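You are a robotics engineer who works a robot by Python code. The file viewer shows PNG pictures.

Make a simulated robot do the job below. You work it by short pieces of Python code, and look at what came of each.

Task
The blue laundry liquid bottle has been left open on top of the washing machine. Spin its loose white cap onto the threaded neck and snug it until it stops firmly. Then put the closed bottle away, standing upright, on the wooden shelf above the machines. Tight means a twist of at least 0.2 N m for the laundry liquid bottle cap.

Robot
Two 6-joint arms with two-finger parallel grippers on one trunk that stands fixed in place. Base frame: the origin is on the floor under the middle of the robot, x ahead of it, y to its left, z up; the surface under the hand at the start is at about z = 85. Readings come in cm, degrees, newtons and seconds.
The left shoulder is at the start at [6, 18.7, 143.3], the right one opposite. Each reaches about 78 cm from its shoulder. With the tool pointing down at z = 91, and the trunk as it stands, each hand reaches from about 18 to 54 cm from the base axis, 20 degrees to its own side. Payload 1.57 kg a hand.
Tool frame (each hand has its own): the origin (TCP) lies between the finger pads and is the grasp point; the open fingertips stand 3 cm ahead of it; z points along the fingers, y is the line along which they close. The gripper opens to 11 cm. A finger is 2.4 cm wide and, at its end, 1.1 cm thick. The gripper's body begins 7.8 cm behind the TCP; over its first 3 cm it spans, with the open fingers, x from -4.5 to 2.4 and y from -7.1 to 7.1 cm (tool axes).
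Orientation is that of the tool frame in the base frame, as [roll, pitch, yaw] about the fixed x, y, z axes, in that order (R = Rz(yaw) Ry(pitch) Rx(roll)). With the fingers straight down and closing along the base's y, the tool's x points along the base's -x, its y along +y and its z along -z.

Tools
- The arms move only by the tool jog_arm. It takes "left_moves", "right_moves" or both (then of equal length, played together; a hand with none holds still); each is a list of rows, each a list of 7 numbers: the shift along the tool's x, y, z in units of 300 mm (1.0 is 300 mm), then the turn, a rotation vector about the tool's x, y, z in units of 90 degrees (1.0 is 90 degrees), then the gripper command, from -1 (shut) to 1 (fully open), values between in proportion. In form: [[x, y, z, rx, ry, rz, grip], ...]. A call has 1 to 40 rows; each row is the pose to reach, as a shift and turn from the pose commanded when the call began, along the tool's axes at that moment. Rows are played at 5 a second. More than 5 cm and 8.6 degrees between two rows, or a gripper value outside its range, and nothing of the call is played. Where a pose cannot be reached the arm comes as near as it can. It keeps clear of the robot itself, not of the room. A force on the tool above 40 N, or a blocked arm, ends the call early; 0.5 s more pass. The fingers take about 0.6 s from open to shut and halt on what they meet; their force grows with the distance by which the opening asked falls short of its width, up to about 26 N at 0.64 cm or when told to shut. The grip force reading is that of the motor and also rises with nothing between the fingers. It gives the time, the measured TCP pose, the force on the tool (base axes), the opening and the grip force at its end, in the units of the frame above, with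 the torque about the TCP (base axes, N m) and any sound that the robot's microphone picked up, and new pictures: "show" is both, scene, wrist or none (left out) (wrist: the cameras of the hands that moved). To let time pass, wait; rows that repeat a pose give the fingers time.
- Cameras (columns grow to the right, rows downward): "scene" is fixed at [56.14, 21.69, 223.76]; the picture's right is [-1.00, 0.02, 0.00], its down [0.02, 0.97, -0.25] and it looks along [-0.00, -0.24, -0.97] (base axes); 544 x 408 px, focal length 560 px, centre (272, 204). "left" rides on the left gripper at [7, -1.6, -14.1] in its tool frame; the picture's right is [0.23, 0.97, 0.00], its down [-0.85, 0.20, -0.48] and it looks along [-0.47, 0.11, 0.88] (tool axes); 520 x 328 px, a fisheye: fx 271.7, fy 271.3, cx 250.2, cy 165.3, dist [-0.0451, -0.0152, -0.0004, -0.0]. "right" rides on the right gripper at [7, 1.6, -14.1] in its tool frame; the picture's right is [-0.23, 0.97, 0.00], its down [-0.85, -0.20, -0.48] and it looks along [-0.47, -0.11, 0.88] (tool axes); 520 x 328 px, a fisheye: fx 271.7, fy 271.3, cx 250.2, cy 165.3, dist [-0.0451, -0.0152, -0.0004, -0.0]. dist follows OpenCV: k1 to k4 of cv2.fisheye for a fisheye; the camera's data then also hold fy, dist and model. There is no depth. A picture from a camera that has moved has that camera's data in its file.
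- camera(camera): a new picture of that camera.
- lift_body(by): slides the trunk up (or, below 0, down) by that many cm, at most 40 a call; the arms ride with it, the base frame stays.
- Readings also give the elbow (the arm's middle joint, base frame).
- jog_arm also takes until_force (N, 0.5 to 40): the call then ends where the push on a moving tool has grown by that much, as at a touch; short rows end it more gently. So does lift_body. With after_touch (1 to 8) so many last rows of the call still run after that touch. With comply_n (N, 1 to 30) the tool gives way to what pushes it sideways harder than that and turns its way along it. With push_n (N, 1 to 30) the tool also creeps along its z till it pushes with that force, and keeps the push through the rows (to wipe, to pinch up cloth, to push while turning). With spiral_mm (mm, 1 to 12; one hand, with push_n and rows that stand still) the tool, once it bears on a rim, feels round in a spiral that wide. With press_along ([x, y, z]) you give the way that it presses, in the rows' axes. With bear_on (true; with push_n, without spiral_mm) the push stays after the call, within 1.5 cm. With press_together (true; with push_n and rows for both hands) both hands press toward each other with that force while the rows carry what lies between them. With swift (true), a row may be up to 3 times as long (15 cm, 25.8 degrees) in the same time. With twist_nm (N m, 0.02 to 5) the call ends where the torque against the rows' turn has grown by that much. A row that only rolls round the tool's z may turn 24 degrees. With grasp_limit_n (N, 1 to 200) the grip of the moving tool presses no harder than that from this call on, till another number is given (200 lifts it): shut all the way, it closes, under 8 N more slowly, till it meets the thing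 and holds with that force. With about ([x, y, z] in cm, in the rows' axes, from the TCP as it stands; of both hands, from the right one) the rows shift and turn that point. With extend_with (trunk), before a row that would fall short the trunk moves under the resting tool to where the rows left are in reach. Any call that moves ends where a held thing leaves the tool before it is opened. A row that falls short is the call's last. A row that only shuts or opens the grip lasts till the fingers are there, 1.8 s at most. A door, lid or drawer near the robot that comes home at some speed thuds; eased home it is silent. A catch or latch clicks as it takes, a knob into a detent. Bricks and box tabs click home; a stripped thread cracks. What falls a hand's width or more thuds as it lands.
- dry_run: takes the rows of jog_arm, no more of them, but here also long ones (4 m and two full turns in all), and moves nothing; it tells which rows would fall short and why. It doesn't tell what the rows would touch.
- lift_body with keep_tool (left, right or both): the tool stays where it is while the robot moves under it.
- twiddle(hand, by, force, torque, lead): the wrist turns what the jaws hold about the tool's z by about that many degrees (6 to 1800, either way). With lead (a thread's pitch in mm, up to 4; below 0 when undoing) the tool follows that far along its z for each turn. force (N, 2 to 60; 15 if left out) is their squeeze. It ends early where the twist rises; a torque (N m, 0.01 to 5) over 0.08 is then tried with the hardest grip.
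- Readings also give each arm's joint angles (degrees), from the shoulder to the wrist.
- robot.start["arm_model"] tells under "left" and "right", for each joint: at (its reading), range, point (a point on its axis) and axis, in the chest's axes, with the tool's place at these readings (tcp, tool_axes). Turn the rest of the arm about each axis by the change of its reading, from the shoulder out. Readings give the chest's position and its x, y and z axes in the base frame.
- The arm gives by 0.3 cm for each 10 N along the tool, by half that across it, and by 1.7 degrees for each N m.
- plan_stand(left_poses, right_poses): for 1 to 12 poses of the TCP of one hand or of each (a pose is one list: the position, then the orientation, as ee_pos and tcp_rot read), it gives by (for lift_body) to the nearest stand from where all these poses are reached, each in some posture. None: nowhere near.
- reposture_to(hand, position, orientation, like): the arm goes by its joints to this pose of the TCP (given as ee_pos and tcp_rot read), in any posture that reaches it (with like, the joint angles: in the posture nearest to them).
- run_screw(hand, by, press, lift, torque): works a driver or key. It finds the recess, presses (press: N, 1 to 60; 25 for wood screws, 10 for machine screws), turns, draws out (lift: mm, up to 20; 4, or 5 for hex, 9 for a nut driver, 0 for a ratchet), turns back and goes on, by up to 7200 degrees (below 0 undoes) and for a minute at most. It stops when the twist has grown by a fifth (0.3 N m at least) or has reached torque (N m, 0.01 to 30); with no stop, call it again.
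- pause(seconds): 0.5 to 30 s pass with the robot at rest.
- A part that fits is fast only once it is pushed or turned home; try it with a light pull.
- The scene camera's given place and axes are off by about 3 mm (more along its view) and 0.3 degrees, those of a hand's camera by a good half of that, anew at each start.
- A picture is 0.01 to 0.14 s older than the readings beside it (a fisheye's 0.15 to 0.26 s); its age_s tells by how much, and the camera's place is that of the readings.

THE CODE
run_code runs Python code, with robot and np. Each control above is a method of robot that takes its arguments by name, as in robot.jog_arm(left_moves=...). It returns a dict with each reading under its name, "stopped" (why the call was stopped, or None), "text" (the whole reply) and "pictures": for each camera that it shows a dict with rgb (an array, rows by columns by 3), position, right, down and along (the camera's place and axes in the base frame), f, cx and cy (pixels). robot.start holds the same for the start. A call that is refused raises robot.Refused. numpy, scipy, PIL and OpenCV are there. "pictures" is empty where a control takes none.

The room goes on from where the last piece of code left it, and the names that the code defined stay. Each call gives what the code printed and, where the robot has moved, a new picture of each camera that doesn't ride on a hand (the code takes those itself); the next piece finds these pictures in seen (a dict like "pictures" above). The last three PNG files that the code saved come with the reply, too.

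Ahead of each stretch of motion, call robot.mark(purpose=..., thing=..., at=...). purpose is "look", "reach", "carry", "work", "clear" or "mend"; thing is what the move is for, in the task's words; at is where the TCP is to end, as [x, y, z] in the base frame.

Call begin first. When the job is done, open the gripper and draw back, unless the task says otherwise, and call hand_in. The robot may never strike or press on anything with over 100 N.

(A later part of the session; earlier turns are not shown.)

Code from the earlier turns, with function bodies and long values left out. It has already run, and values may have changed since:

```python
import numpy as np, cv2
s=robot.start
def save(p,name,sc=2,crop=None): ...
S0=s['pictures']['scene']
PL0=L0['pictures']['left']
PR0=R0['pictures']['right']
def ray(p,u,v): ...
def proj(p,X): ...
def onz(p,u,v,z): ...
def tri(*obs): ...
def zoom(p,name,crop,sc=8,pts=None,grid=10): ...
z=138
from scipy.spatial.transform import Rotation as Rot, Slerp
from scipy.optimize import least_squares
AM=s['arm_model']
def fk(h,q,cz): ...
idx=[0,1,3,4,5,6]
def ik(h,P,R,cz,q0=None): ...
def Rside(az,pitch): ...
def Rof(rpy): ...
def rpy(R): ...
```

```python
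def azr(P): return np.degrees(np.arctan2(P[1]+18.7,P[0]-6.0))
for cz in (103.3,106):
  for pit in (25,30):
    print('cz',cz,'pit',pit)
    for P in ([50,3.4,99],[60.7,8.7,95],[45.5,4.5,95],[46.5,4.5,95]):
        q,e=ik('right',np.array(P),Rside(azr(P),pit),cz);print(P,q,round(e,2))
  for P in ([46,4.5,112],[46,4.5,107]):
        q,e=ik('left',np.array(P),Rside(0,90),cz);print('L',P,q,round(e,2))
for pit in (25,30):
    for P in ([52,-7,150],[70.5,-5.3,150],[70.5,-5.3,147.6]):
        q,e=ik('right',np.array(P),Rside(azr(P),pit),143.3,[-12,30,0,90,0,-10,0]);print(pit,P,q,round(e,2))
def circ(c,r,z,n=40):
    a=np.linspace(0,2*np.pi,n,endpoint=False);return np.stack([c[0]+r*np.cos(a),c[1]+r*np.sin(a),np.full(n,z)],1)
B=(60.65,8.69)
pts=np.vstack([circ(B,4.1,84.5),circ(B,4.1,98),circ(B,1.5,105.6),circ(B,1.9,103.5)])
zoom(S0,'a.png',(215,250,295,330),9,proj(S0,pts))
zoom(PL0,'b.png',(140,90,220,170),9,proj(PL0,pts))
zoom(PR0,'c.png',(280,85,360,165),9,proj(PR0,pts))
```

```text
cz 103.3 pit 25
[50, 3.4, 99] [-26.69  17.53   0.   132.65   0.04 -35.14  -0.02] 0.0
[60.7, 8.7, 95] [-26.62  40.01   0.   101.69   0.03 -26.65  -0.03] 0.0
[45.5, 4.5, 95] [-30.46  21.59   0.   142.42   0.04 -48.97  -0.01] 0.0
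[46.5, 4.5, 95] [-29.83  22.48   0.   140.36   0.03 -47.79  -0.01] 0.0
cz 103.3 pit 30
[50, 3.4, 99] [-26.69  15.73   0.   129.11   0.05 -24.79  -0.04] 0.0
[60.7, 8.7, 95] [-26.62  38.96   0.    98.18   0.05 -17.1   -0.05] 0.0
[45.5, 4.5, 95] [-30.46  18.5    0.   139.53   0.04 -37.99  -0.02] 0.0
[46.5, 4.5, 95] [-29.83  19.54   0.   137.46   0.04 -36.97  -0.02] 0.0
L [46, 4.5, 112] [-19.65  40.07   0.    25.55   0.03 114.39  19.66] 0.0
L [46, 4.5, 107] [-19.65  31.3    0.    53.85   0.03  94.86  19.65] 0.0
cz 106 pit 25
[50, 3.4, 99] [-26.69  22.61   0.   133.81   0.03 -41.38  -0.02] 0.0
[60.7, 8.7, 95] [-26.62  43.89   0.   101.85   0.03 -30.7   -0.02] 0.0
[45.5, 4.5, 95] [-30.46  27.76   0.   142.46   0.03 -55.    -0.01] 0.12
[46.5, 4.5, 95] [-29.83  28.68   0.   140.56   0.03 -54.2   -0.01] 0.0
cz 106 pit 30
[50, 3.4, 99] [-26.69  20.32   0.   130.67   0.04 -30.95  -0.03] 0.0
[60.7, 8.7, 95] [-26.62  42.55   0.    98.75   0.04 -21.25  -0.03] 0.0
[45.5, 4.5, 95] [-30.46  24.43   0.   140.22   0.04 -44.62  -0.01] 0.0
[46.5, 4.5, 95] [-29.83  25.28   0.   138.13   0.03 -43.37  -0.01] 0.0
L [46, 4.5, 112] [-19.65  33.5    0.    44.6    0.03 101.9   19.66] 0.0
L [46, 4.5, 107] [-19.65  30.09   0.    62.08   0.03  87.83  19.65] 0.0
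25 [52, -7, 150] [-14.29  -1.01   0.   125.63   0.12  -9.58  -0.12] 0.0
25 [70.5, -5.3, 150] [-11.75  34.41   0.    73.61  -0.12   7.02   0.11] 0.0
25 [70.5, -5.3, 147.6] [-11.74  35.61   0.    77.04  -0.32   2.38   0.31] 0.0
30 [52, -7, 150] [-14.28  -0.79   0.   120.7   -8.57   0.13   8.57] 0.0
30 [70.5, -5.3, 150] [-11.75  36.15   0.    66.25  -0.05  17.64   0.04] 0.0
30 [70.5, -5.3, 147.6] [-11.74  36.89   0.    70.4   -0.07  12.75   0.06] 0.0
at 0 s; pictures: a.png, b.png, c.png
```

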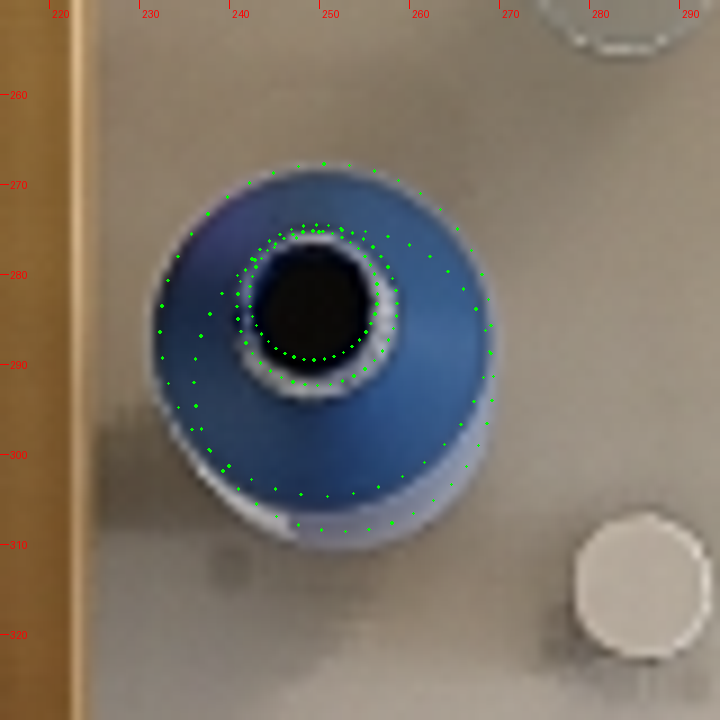

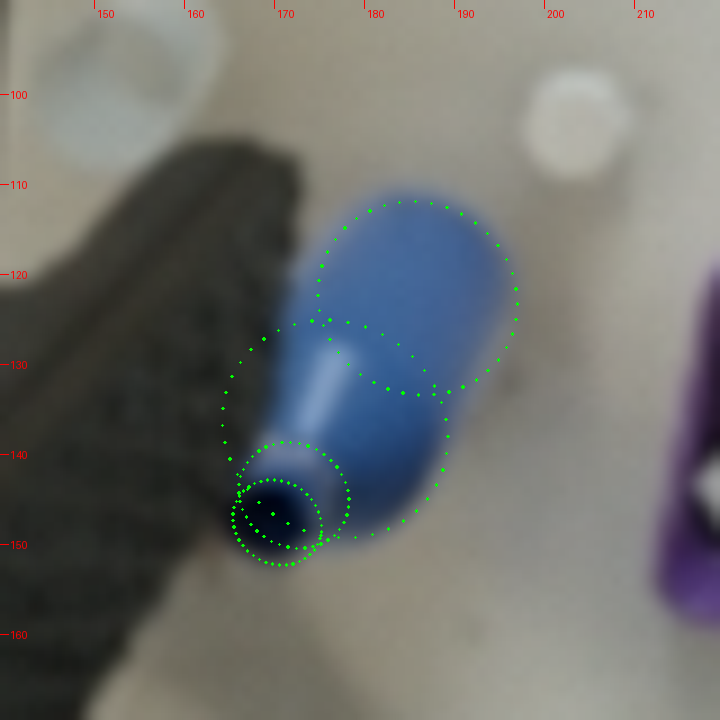

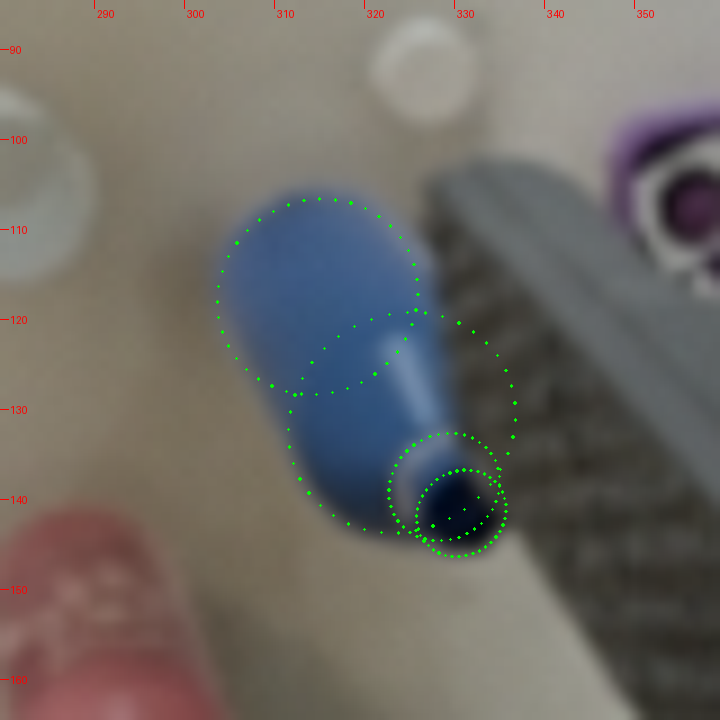

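```python
robot.mark(purpose="reach",thing="blue laundry liquid bottle",at=[60.7,8.7,94.5])
st=robot.lift_body(by=-38)
print(st['text'])
PL1=robot.camera(camera='left')['pictures']['left'];PR1=robot.camera(camera='right')['pictures']['right']
save(PL1,'l.png');save(PR1,'r.png')
```

```text
time: 5.2
left_ee_pos: [31.7, 25.2, 122.03]
left_tcp_rot: [179.9, 0.0, 180.0]
left_force: [0.3, -0.9, -0.3]
left_moment: [-0.04, -0.02, 0.0]
left_grip_width: 10.99
left_gripper_force: 0.1
left_joint angles: [14.2, 2.4, 0.0, 65.3, 0.0, 112.2, -14.2]
left_elbow: [10.27, 20.17, 133.65]
right_ee_pos: [33.22, -8.67, 121.84]
right_tcp_rot: [-180.0, 0.0, 180.0]
right_force: [-0.7, -1.6, -0.4]
right_moment: [-0.02, 0.0, 0.0]
right_grip_width: 11.0
right_gripper_force: 0.1
right_joint angles: [-20.2, 8.2, 0.0, 58.0, 0.0, 113.7, 20.2]
right_elbow: [13.06, -16.3, 132.81]
trunk travel left (down, up): [-58.1, 40.9]
chest position: [0.12, 0.07, 105.14]
chest axes: [[1.0, 0.0, -0.0004], [0.0, 1.0, -0.0003], [0.0004, 0.0003, 1.0]]
at 5 s; pictures: scene, l.png, r.png
```

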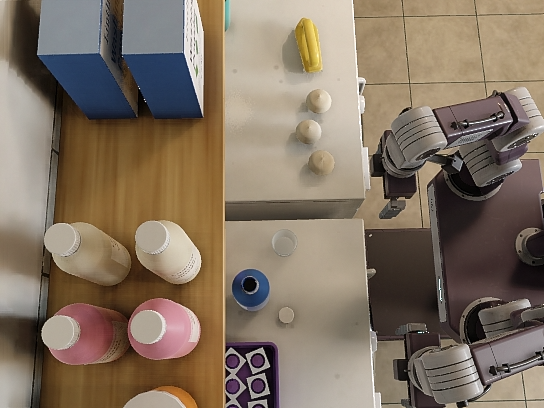

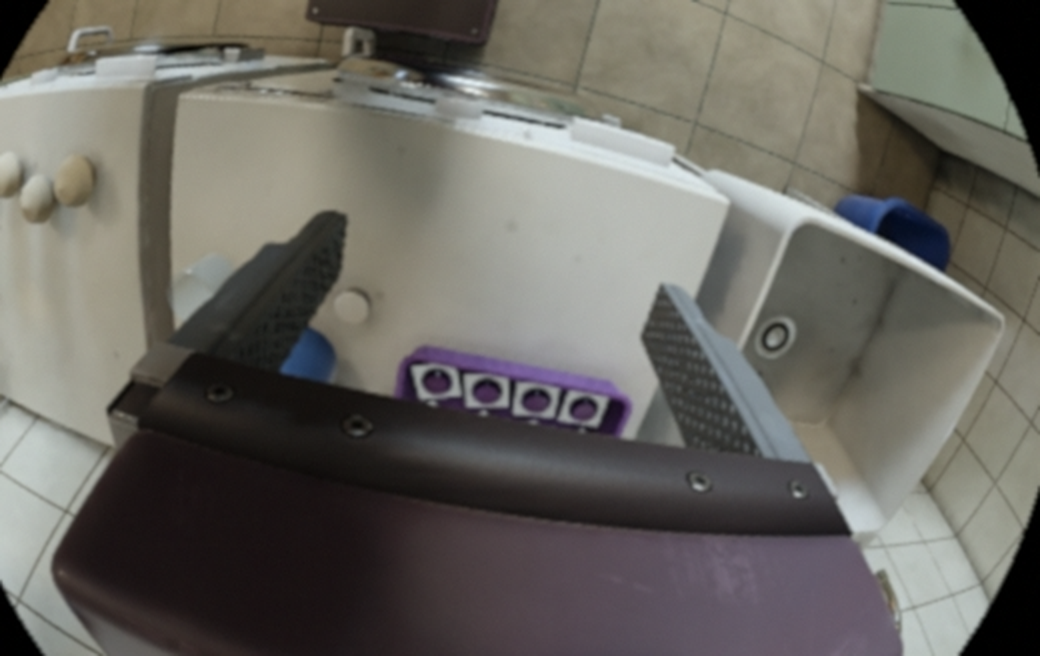

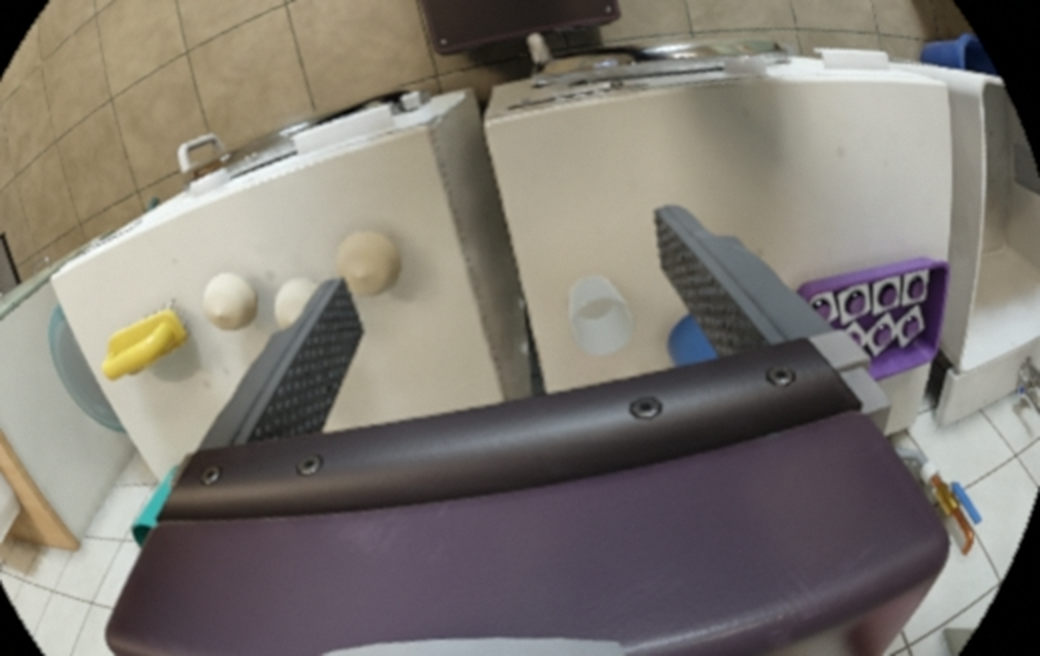

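```python
zoom(PL1,'a.png',(150,130,210,190),12)
zoom(PR1,'b.png',(270,125,340,195),12)
print('cap',tri((S0,286,314.5),(PL0,203.3,104.2),(PR0,327,93),(PL1,175.3,154.2)))
print('cup',tri((S0,284,242),(PL0,152.5,100),(PR0,280.7,106.5),(PR1,300.3,163)))
print('corner',tri((S0,362.7,219),(PL0,148.5,37),(PR0,246,47.5),(PL1,90,48),(PR1,242.5,61)))
print('spot',tri((S0,337,376),(PL0,253,78.5),(PL1,255.5,113),(PR1,420,76)))
def pose(st,h): return np.array(st[h+'_ee_pos'],float),Rof(st[h+'_tcp_rot'])
def rows_from(P0,R0,poses,grip):
    out=[]
    for i,(P,R) in enumerate(poses):
        g=grip[i] if hasattr(grip,'__len__') else grip
        out.append([float(x) for x in np.r_[R0.T@(np.array(P)-P0)/30,np.degrees(Rot.from_matrix(R0.T@R).as_rotvec())/90,g]])
    return out
def ease(n):
    t=np.arange(1,n+1)/n;return 0.35*t+0.65*(3*t**2-2*t**3)
def bez(pts,t):
    pts=[np.array(p,float) for p in pts]
    while len(pts)>1: pts=[a*(1-t)+b*t for a,b in zip(pts,pts[1:])]
    return pts[0]
def path(pts,Ra,Rb,n):
    sl=Slerp([0,1],Rot.from_matrix([Ra,Rb]));return [(bez(pts,t),sl(min(t,1)).as_matrix()) for t in ease(n)]
def check(h,poses,st):
    q=st[h+'_joint angles'];cz=st['chest position'][2]
    for P,R in poses:
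        q,e=ik(h,P,R,cz,q);print(P,q.round(0),round(e,2),'cam',P+R@np.array([7,1.6 if h=='right' else -1.6,-14.1]))
P0,R0=pose(st,'right')
PIT=28;Bp=np.array([60.7,8.75,94.5]);az=azr(Bp);u=np.array([np.cos(np.radians(az)),np.sin(np.radians(az)),0])
Rg=Rside(az,PIT);Ppre=Bp-10*u+[0,0,3]
ps=path([P0,[44,-2,106],Ppre],R0,Rg,14);check('right',ps,st)
rws=rows_from(P0,R0,ps,1)
print(robot.dry_run(right_moves=rws)['text'])
```

```text
cap (array([52.35, 14.06, 85.84]), [0.48, 0.22, 0.28, 0.34])
cup (array([52.65, -2.85, 89.82]), [0.27, 0.26, 0.13, 0.04])
corner (array([31.99, -9.48, 84.61]), [0.6, 0.24, 0.37, 0.3, 0.31])
spot (array([40.48, 28.64, 84.33]), [0.48, 0.41, 0.27, 0.21])
[ 33.96  -8.21 120.76] [-21.   7.   0.  63.  -0. 109.  20.] 0.0 cam [ 26.43  -6.84 134.6 ]
[ 35.05  -7.53 119.17] [-22.   5.   0.  69.  -1. 101.  19.] 0.0 cam [ 26.75  -6.5  132.6 ]
[ 36.42  -6.65 117.2 ] [-23.   3.   0.  77.  -1.  91.  19.] 0.0 cam [ 27.18  -6.09 130.03]
[ 38.    -5.64 114.97] [-24.   1.   0.  85.  -2.  80.  18.] 0.0 cam [ 27.72  -5.63 127.01]
[ 39.7   -4.51 112.6 ] [-24.  -0.   0.  94.  -3.  67.  17.] 0.0 cam [ 28.39  -5.14 123.65]
[ 41.47  -3.32 110.19] [-25.  -1.   0. 102.  -4.  54.  17.] 0.0 cam [ 29.18  -4.64 120.07]
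[ 43.25  -2.1  107.84] [-26.   0.   0. 109.  -5.  40.  17.] 0.0 cam [ 30.1   -4.14 116.4 ]
[ 44.96  -0.89 105.61] [-27.   2.   0. 115.  -8.  26.  18.] 0.0 cam [ 31.13  -3.64 112.77]
[ 46.58   0.28 103.57] [-27.   5.   0. 120. -15.  13.  23.] 0.0 cam [ 32.24  -3.16 109.29]
[ 48.05   1.38 101.78] [ -27.    9.    0.  124. -104.    3.  111.] 0.0 cam [ 33.38  -2.7  106.09]
[ 49.34   2.35 100.25] [ -28.   14.    0.  126. -164.   12.  169.] 0.36 cam [ 34.51  -2.26 103.28]
[50.4   3.18 99.02] [ -30.   18.    0.  126. -164.   21.  169.] 1.25 cam [ 35.54  -1.88 100.93]
[51.22  3.83 98.09] [ -31.   22.    0.  126. -164.   28.  169.] 1.93 cam [36.39 -1.58 99.12]
[51.76  4.26 97.5 ] [ -32.   24.    0.  126. -164.   32.  169.] 2.37 cam [36.98 -1.36 97.94]
right hand would fall short: row 10, 11, 12, 13, 14 (row 10: the arm can't take that pose from this posture; short by 0.6 cm and 2.0 degrees; another posture of the arm reaches the last pose; with extend_with the robot looks for a place from which the rows are in reach)
at 5 s; pictures: scene, a.png, b.png
```

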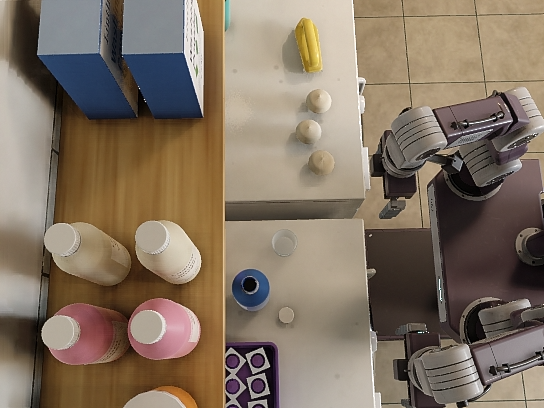

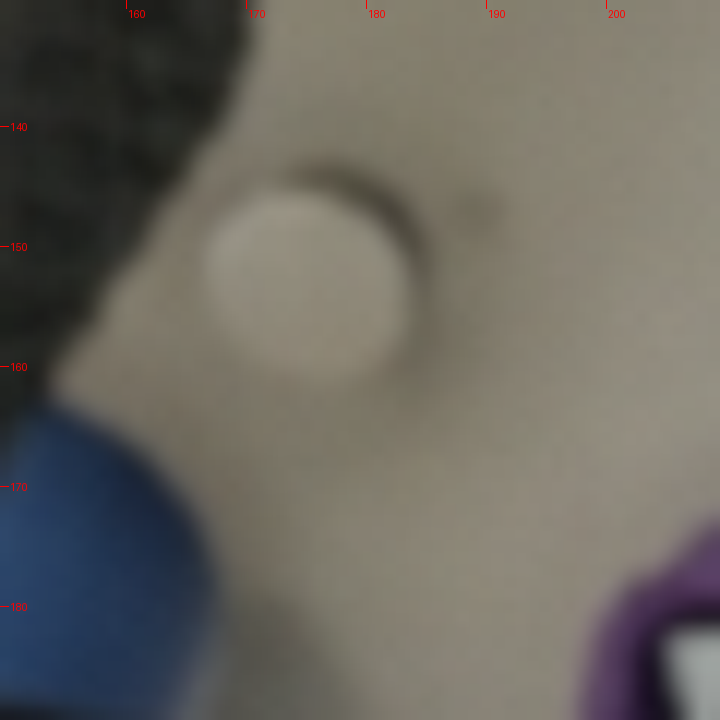

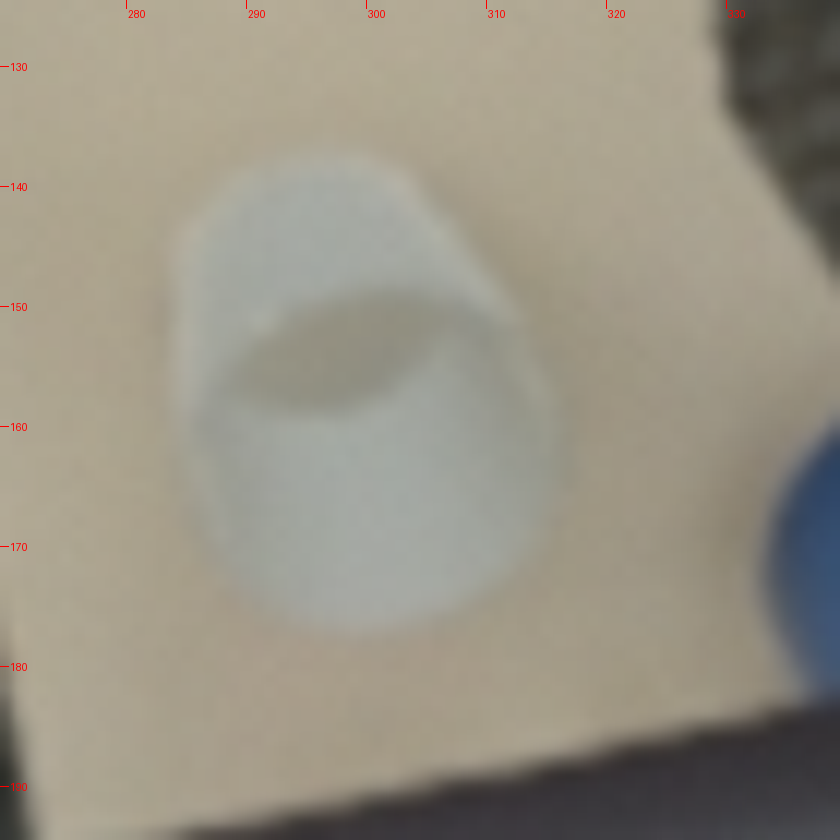

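```python
def Rz(d): return Rot.from_euler('z',d,degrees=True).as_matrix()
def azr(P): return np.degrees(np.arctan2(P[1]+18.70,P[0]-6.05))
roll0=np.degrees(Rot.from_matrix(Rside(azr(P0),90).T@R0).as_rotvec());print(roll0)
ps=[]
for t in ease(15):
    P=bez([P0,[44,-2,106],Ppre],t)
    ps.append((P,Rside(azr(P),90+(PIT-90)*t)@Rz(roll0[2]*(1-t))))
check('right',ps,st)
rws=rows_from(P0,R0,ps,1)
print(robot.dry_run(right_moves=rws)['text'])
W=np.array([46,4.5,94.5])
more=[(P,Rside(azr(P),PIT)) for P in [Ppre*.5+Bp*.5,Bp,Bp+[0,0,3],(Bp+W)/2+[0,1,3],W]]
print(robot.dry_run(right_moves=rows_from(P0,R0,ps+more,1))['text'])
```

```text
[ 0.    0.   20.26]
[ 33.9   -8.25 120.85] [-21.   7.   0.  62.  -0. 109.  20.] 0.0 cam [ 26.42  -6.93 134.73]
[ 34.89  -7.63 119.41] [-21.   5.   0.  68.  -0. 102.  19.] 0.0 cam [ 26.74  -6.73 132.94]
[ 36.13  -6.84 117.62] [-22.   3.   0.  76.  -0.  93.  17.] 0.0 cam [ 27.15  -6.48 130.64]
[ 37.56  -5.92 115.59] [-22.   1.   0.  83.  -0.  83.  16.] 0.0 cam [ 27.67  -6.18 127.94]
[ 39.12  -4.9  113.4 ] [-23.  -0.   0.  91.  -0.  72.  14.] 0.0 cam [ 28.29  -5.84 124.9 ]
[ 40.76  -3.81 111.15] [-23.  -1.   0.  98.  -0.  59.  13.] 0.0 cam [ 29.02  -5.46 121.63]
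[ 42.42  -2.67 108.92] [-24.  -0.   0. 105.  -0.  47.  11.] 0.0 cam [ 29.85  -5.03 118.23]
[ 44.06  -1.53 106.78] [-24.   1.   0. 112.   0.  34.   9.] 0.0 cam [ 30.77  -4.57 114.81]
[ 45.63  -0.41 104.77] [-25.   3.   0. 117.   0.  21.   7.] 0.0 cam [ 31.76  -4.07 111.46]
[ 47.09   0.66 102.95] [-25.   6.   0. 121.   0.   8.   6.] 0.0 cam [ 32.8   -3.54 108.28]
[ 48.41   1.65 101.34] [-26.  10.   0. 124.  -0.  -4.   4.] 0.0 cam [ 33.84  -3.01 105.37]
[49.57  2.53 99.98] [-26.  15.   0. 126.  -0. -14.   3.] 0.0 cam [ 34.84  -2.5  102.82]
[50.53  3.28 98.88] [-26.  19.   0. 127.  -0. -23.   2.] 0.0 cam [ 35.73  -2.03 100.68]
[51.27  3.87 98.04] [-27.  22.   0. 127.  -0. -30.   1.] 0.0 cam [36.47 -1.64 99.04]
[51.76  4.26 97.5 ] [-27.  25.   0. 127.  -0. -34.   0.] 0.0 cam [36.98 -1.37 97.94]
every row is in reach
every row is in reach
at 5 s; pictures: scene
```

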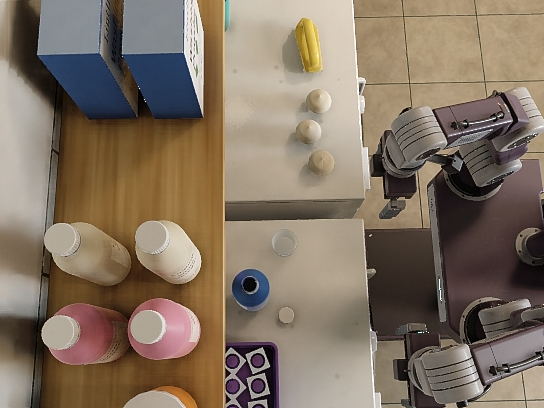

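```python
robot.mark(purpose="reach",thing="blue laundry liquid bottle",at=[60.7,8.75,94.5])
st=robot.jog_arm(right_moves=rws)
print(st['text'])
cmd={'right':ps[-1],'left':pose(st,'left')}
PR2=robot.camera(camera='right')['pictures']['right']
pts=np.vstack([circ(Bp,4.2,84.7),circ(Bp,4.2,91),circ(Bp,4.2,98),circ((52.4,14.1),1.85,84.7),circ((52.4,14.1),1.85,86.4)])
zoom(PR2,'r.png',(0,0,520,328),3,proj(PR2,pts),grid=20)
```

```text
time: 9.4
left_ee_pos: [31.84, 25.4, 121.73]
left_tcp_rot: [179.9, 0.0, 180.0]
left_force: [-1.3, 0.3, 0.1]
left_moment: [-0.02, -0.02, 0.01]
left_grip_width: 10.99
left_gripper_force: 0.1
left_joint angles: [14.3, 2.4, 0.0, 65.6, 0.0, 112.0, -14.3]
left_elbow: [10.27, 20.17, 133.65]
right_ee_pos: [51.88, 4.41, 97.53]
right_tcp_rot: [180.0, 62.1, -153.2]
right_force: [0.1, 0.1, -0.5]
right_moment: [0.01, -0.06, -0.01]
right_grip_width: 11.0
right_gripper_force: 0.0
right_joint angles: [-26.7, 25.1, 0.0, 127.3, -0.1, -34.5, 0.0]
right_elbow: [19.64, -11.81, 129.7]
right joints allow a turn about the tool's z of: [170.0, -170.0]
trunk travel left (down, up): [-58.1, 40.9]
chest position: [0.16, 0.09, 105.14]
chest axes: [[1.0, 0.0, -0.0008], [0.0, 1.0, -0.0006], [0.0008, 0.0006, 1.0]]
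at 9 s; pictures: scene, r.png
```

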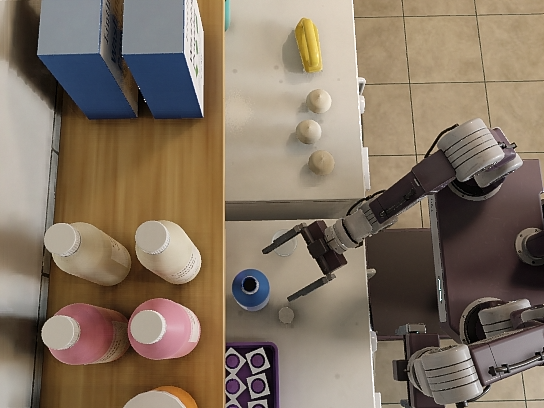

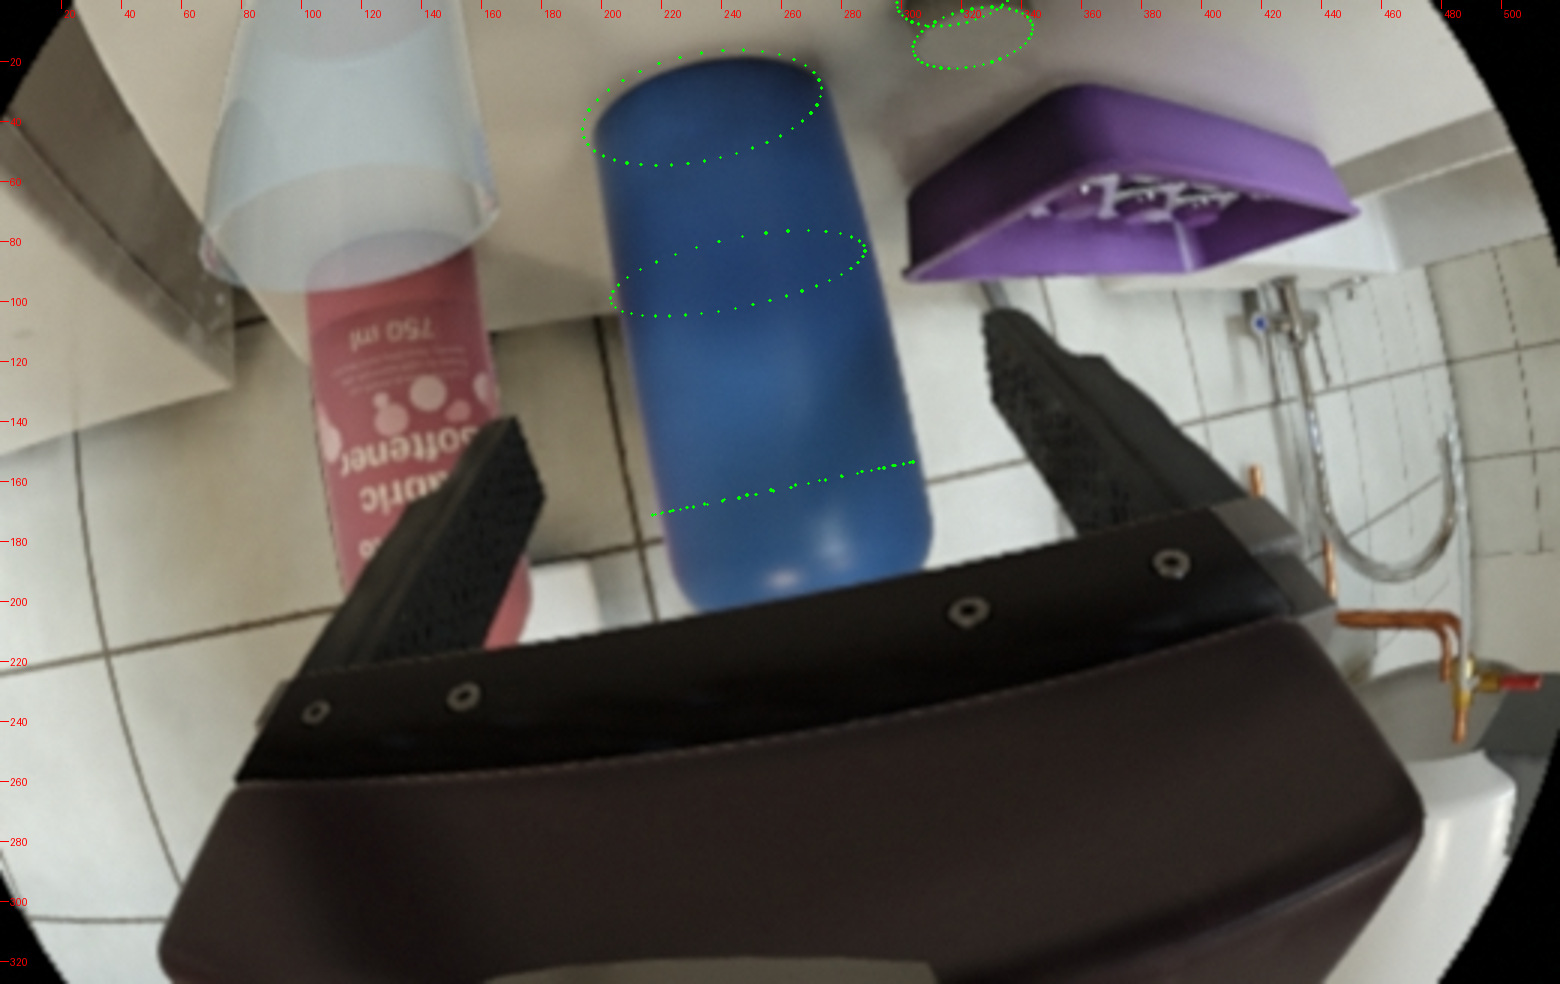

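```python
def azim(p,u,v):
    o,d=ray(p,u,v);return np.arctan2(d[1],d[0])
a1=np.mean([azim(PR2,220,171),azim(PR2,206,98)]);a2=np.mean([azim(PR2,306,153),azim(PR2,290,83)])
o=PR2['position'];D=np.linalg.norm(Bp[:2]-o[:2]);am=(a1+a2)/2
Bc=o[:2]+D*np.array([np.cos(am),np.sin(am)]);print(Bc,D*np.sin((a2-a1)/2))
Pg=np.array([Bc[0],Bc[1],95.0])
P0,R0=pose(st,'right')
ps=path([P0,Pg-5*u+[0,0,0.5],Pg],R0,Rside(azr(Pg),PIT),8)
rws=rows_from(P0,R0,ps+[ps[-1]],[1]*8+[-1])
st=robot.jog_arm(right_moves=rws)
print(st['text'])
PR3=robot.camera(camera='right')['pictures']['right'];save(PR3,'r.png')
S=robot.camera(camera='scene')['pictures']['scene'];zoom(S,'a.png',(215,200,365,340),7)
```

```text
[60.6   8.98] 4.146314430548966
time: 12.8
left_ee_pos: [31.87, 25.43, 121.72]
left_tcp_rot: [179.9, 0.0, 180.0]
left_force: [-0.2, -1.0, -1.2]
left_moment: [0.0, 0.02, 0.03]
left_grip_width: 10.99
left_gripper_force: 0.0
left_joint angles: [14.3, 2.4, 0.0, 65.6, 0.0, 112.0, -14.3]
left_elbow: [10.27, 20.17, 133.65]
right_ee_pos: [60.62, 9.01, 95.04]
right_tcp_rot: [179.5, 61.9, -153.8]
right_force: [-0.6, -0.4, 0.5]
right_moment: [0.04, -0.01, 0.01]
right_grip_width: 8.06
right_gripper_force: 25.5
right_joint angles: [-26.9, 41.9, 0.0, 100.1, 0.2, -24.0, 0.1]
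right_elbow: [24.99, -9.04, 124.45]
right joints allow a turn about the tool's z of: [170.0, -170.0]
trunk travel left (down, up): [-58.1, 40.9]
chest position: [-0.0, 0.12, 105.28]
chest axes: [[1.0, 0.0, -0.001], [0.0, 1.0, -0.0009], [0.001, 0.0009, 1.0]]
at 13 s; pictures: scene, r.png, a.png
```

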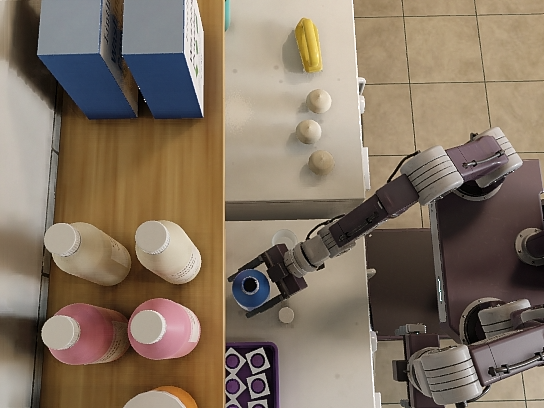

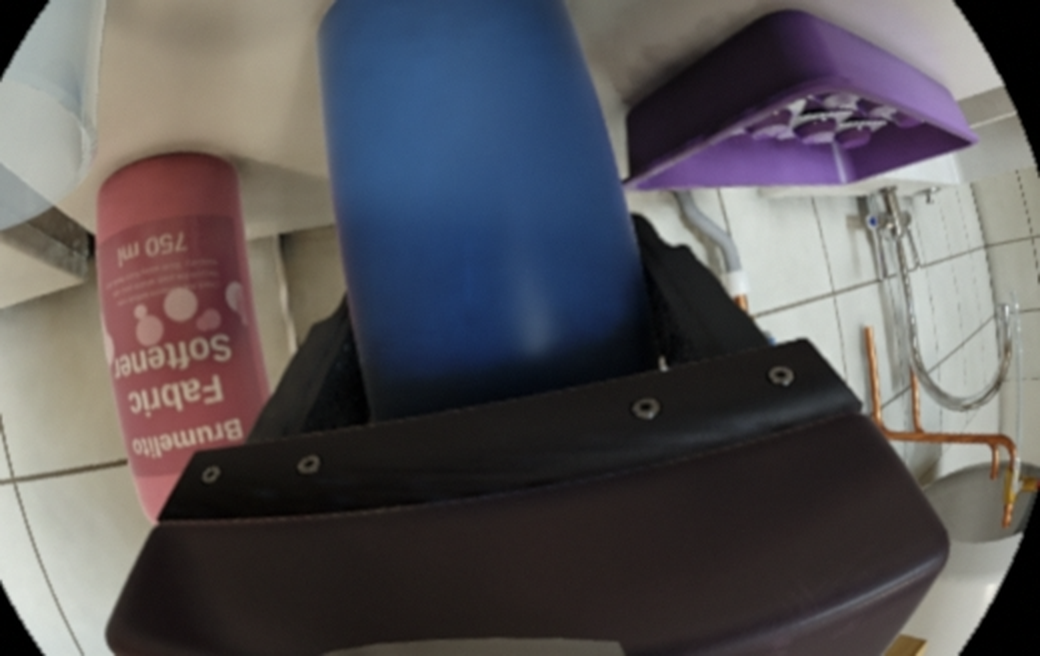

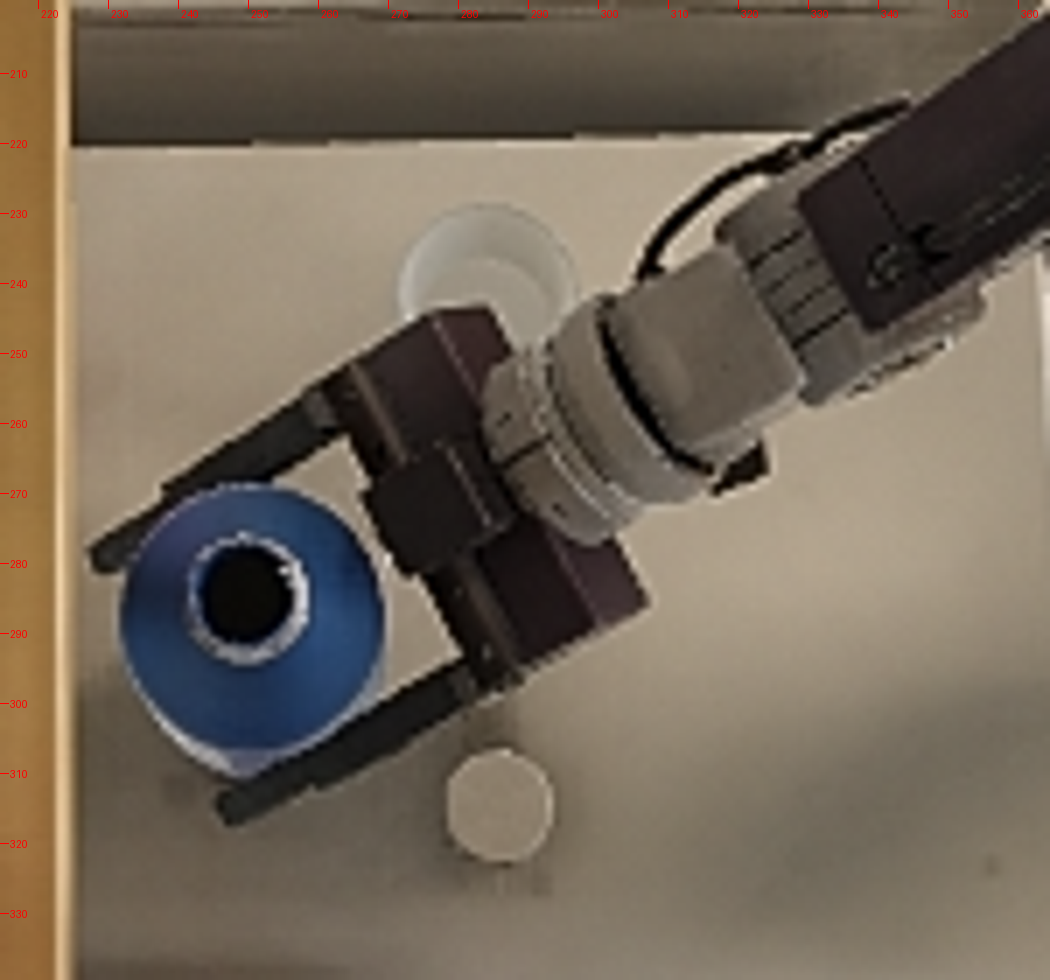

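```python
W=np.array([45.3,4.0,95.0])
P0,R0=pose(st,'right')
ps=[]
for t in ease(13):
    P=bez([P0,P0+[0,0,5.5],[53,7.2,99],W+[0,0.3,5.5],W+[0,0,1.0]],t)
    ps.append((P,Rside(azr(P),PIT)))
print(np.array([np.r_[p,np.linalg.norm(p[:2]-[52.65,-2.6]),np.linalg.norm(p[:2]-[52.4,14.3])] for p,_ in ps]))
rws=rows_from(P0,R0,ps,-1)
d=robot.dry_run(right_moves=rws)['text'];print(d)
if d.startswith('every'):
    robot.mark(purpose="carry",thing="blue laundry liquid bottle",at=[float(x) for x in W])
    st=robot.jog_arm(right_moves=rws)
    print(st['text'])
    PR4=robot.camera(camera='right')['pictures']['right'];save(PR4,'r.png')
    PL4=robot.camera(camera='left')['pictures']['left'];save(PL4,'l.png')
    S=robot.camera(camera='scene')['pictures']['scene'];zoom(S,'a.png',(255,200,405,340),7)
```

```text
[[60.56  8.99 95.81 14.03  9.73]
 [60.23  8.91 96.79 13.79  9.5 ]
 [59.46  8.72 97.73 13.21  9.  ]
 [58.16  8.37 98.49 12.27  8.27]
 [56.33  7.85 99.   11.08  7.55]
 [54.14  7.2  99.28  9.91  7.31]
 [51.81  6.47 99.32  9.11  7.85]
 [49.61  5.74 99.15  8.87  9.01]
 [47.78  5.08 98.76  9.1  10.31]
 [46.46  4.58 98.17  9.47 11.39]
 [45.69  4.24 97.42  9.76 12.09]
 [45.36  4.07 96.63  9.88 12.42]
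 [45.3   4.   96.    9.88 12.51]]
every row is in reach
time: 15.9
left_ee_pos: [31.89, 25.4, 121.72]
left_tcp_rot: [179.9, 0.0, 180.0]
left_force: [0.6, 0.0, 0.1]
left_moment: [-0.03, -0.04, -0.01]
left_grip_width: 10.99
left_gripper_force: 0.0
left_joint angles: [14.3, 2.4, 0.0, 65.6, 0.0, 112.0, -14.3]
left_elbow: [10.27, 20.17, 133.65]
right_ee_pos: [45.33, 3.86, 96.03]
right_tcp_rot: [-179.5, 61.9, -149.6]
right_force: [0.7, -0.4, -6.5]
right_moment: [0.04, -0.05, -0.02]
right_grip_width: 8.06
right_gripper_force: 26.6
right_joint angles: [-29.8, 21.3, 0.0, 142.5, 0.0, -45.8, -0.3]
right_elbow: [17.76, -11.99, 130.95]
right joints allow a turn about the tool's z of: [170.0, -170.0]
trunk travel left (down, up): [-58.1, 40.9]
chest position: [0.02, 0.1, 105.28]
chest axes: [[1.0, 0.0, -0.0012], [0.0, 1.0, -0.0006], [0.0012, 0.0006, 1.0]]
at 16 s; pictures: scene, r.png, l.png, a.png
```

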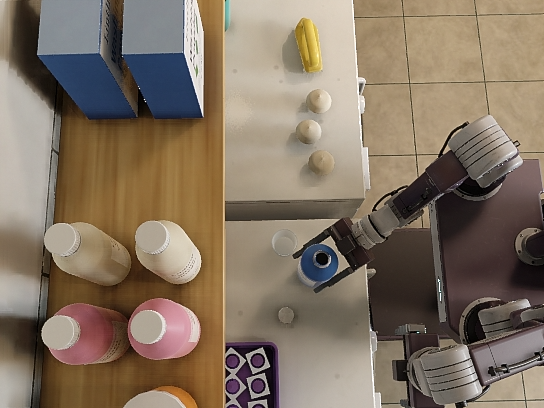

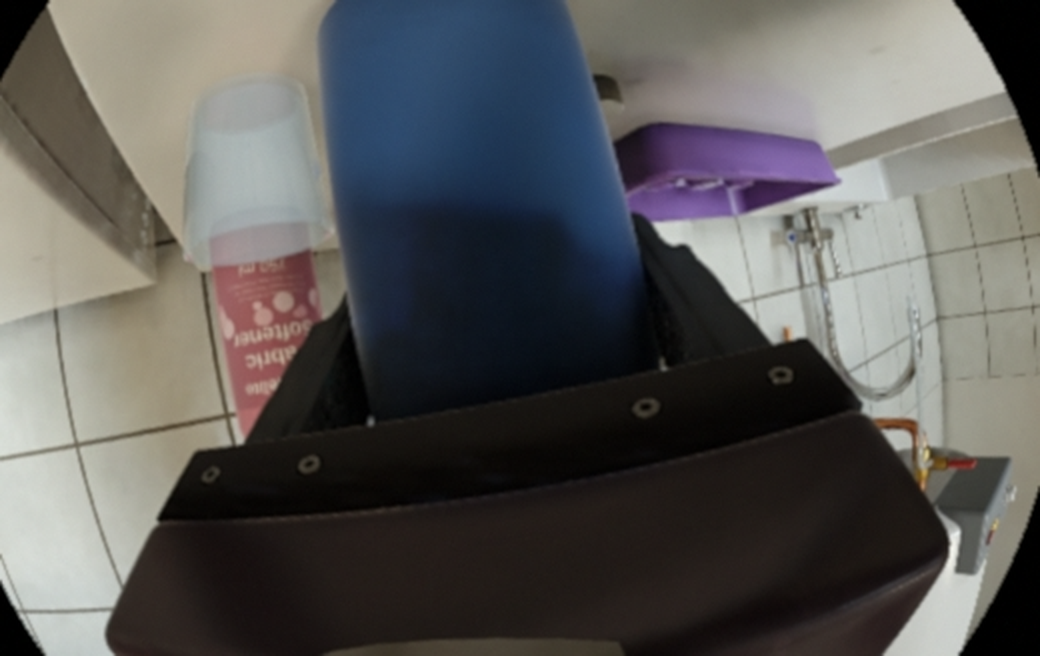

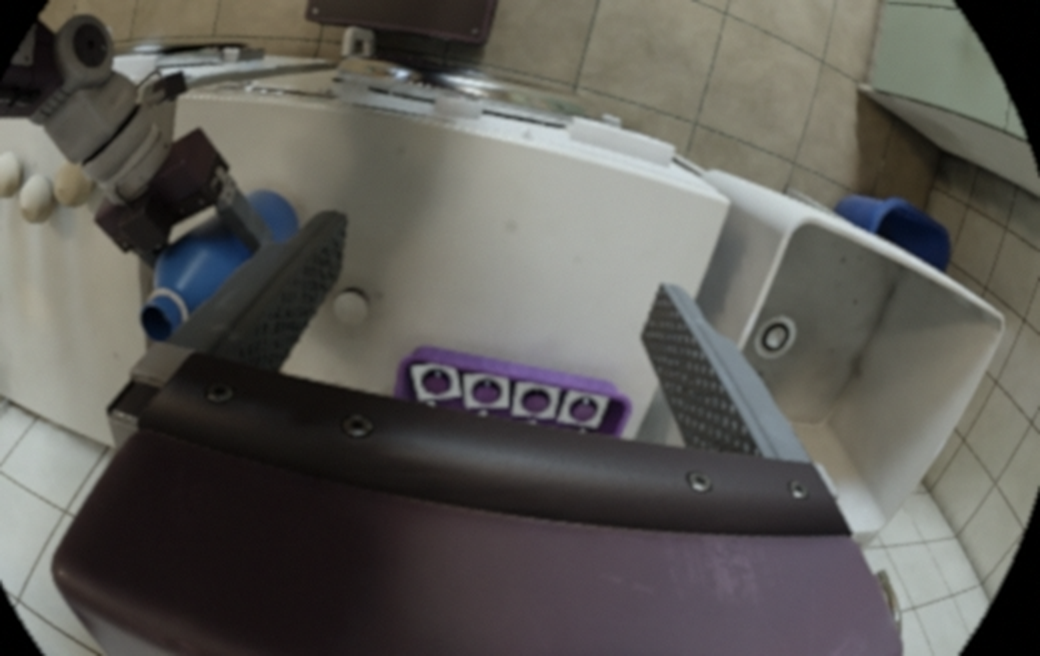

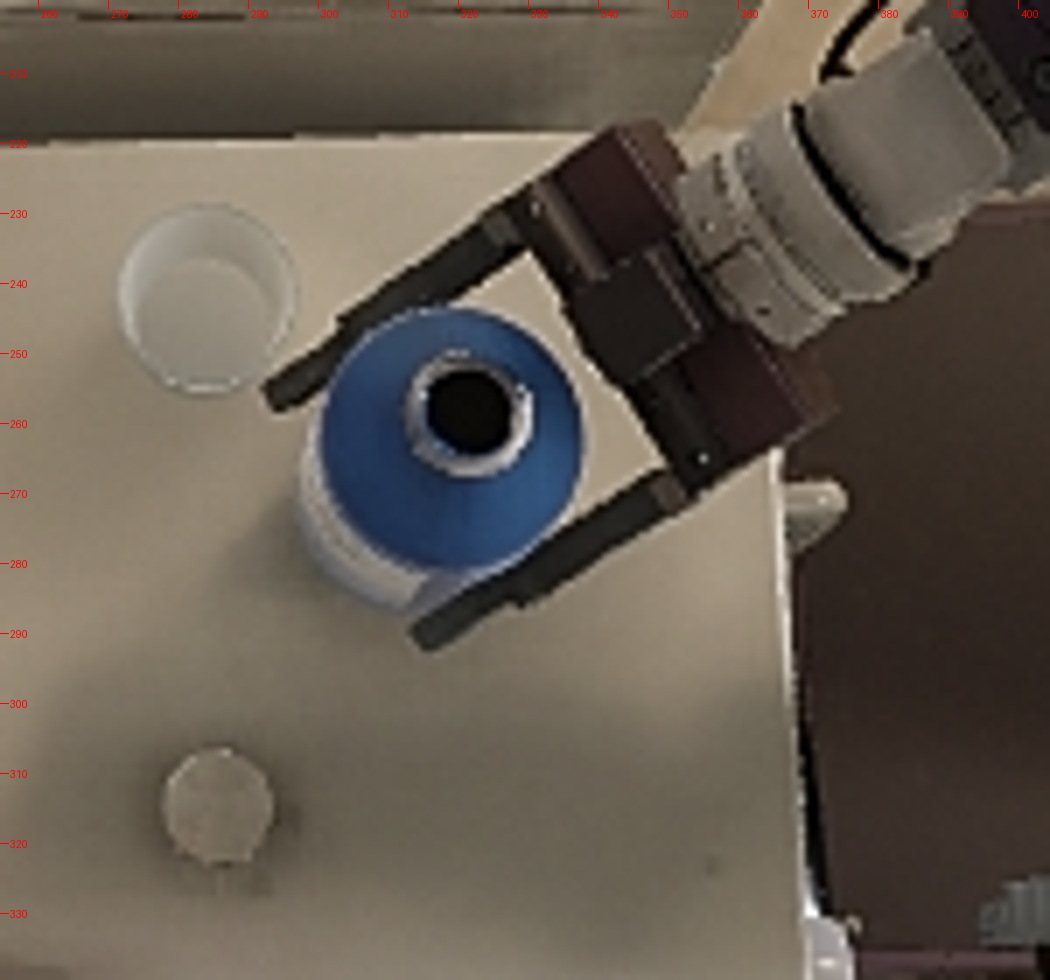

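```python
P0,R0=pose(st,'right')
ps=[(P0+[0,0,-d],R0) for d in (0.3,0.6,0.8,0.95,1.05,1.15)]
st=robot.jog_arm(right_moves=rows_from(P0,R0,ps,-1),until_force=6)
print(st['text'])
PL5=robot.camera(camera='left')['pictures']['left']
S5=robot.camera(camera='scene')['pictures']['scene']
PR5=robot.camera(camera='right')['pictures']['right']
zoom(PL5,'a.png',(55,125,115,185),14)
zoom(S5,'b.png',(290,230,350,290),14)
zoom(PR5,'c.png',(280,25,340,85),14)
```

```text
time: 18.0
left_ee_pos: [31.85, 25.4, 121.73]
left_tcp_rot: [179.9, 0.0, 180.0]
left_force: [0.4, 0.6, 0.0]
left_moment: [-0.01, 0.0, 0.0]
left_grip_width: 10.99
left_gripper_force: 0.1
left_joint angles: [14.3, 2.4, 0.0, 65.6, 0.0, 112.0, -14.3]
left_elbow: [10.27, 20.17, 133.65]
right_ee_pos: [45.15, 3.82, 95.11]
right_tcp_rot: [-179.8, 61.8, -149.9]
right_force: [-0.4, 0.5, -3.7]
right_moment: [0.05, 0.02, 0.03]
right_grip_width: 8.06
right_gripper_force: 25.9
right_joint angles: [-29.8, 23.3, 0.0, 142.8, -0.1, -48.1, -0.1]
right_elbow: [18.63, -11.65, 129.98]
right joints allow a turn about the tool's z of: [170.0, -170.0]
trunk travel left (down, up): [-58.1, 40.9]
chest position: [-0.01, 0.09, 105.27]
chest axes: [[1.0, 0.0, -0.0009], [0.0, 1.0, -0.0006], [0.0009, 0.0006, 1.0]]
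stopped in row 6 (right hand): the force on the tool changed by as much as was asked; the commanded pose now lies on the row's line, as far along as the tool got
at 18 s; pictures: scene, a.png, b.png, c.png
```

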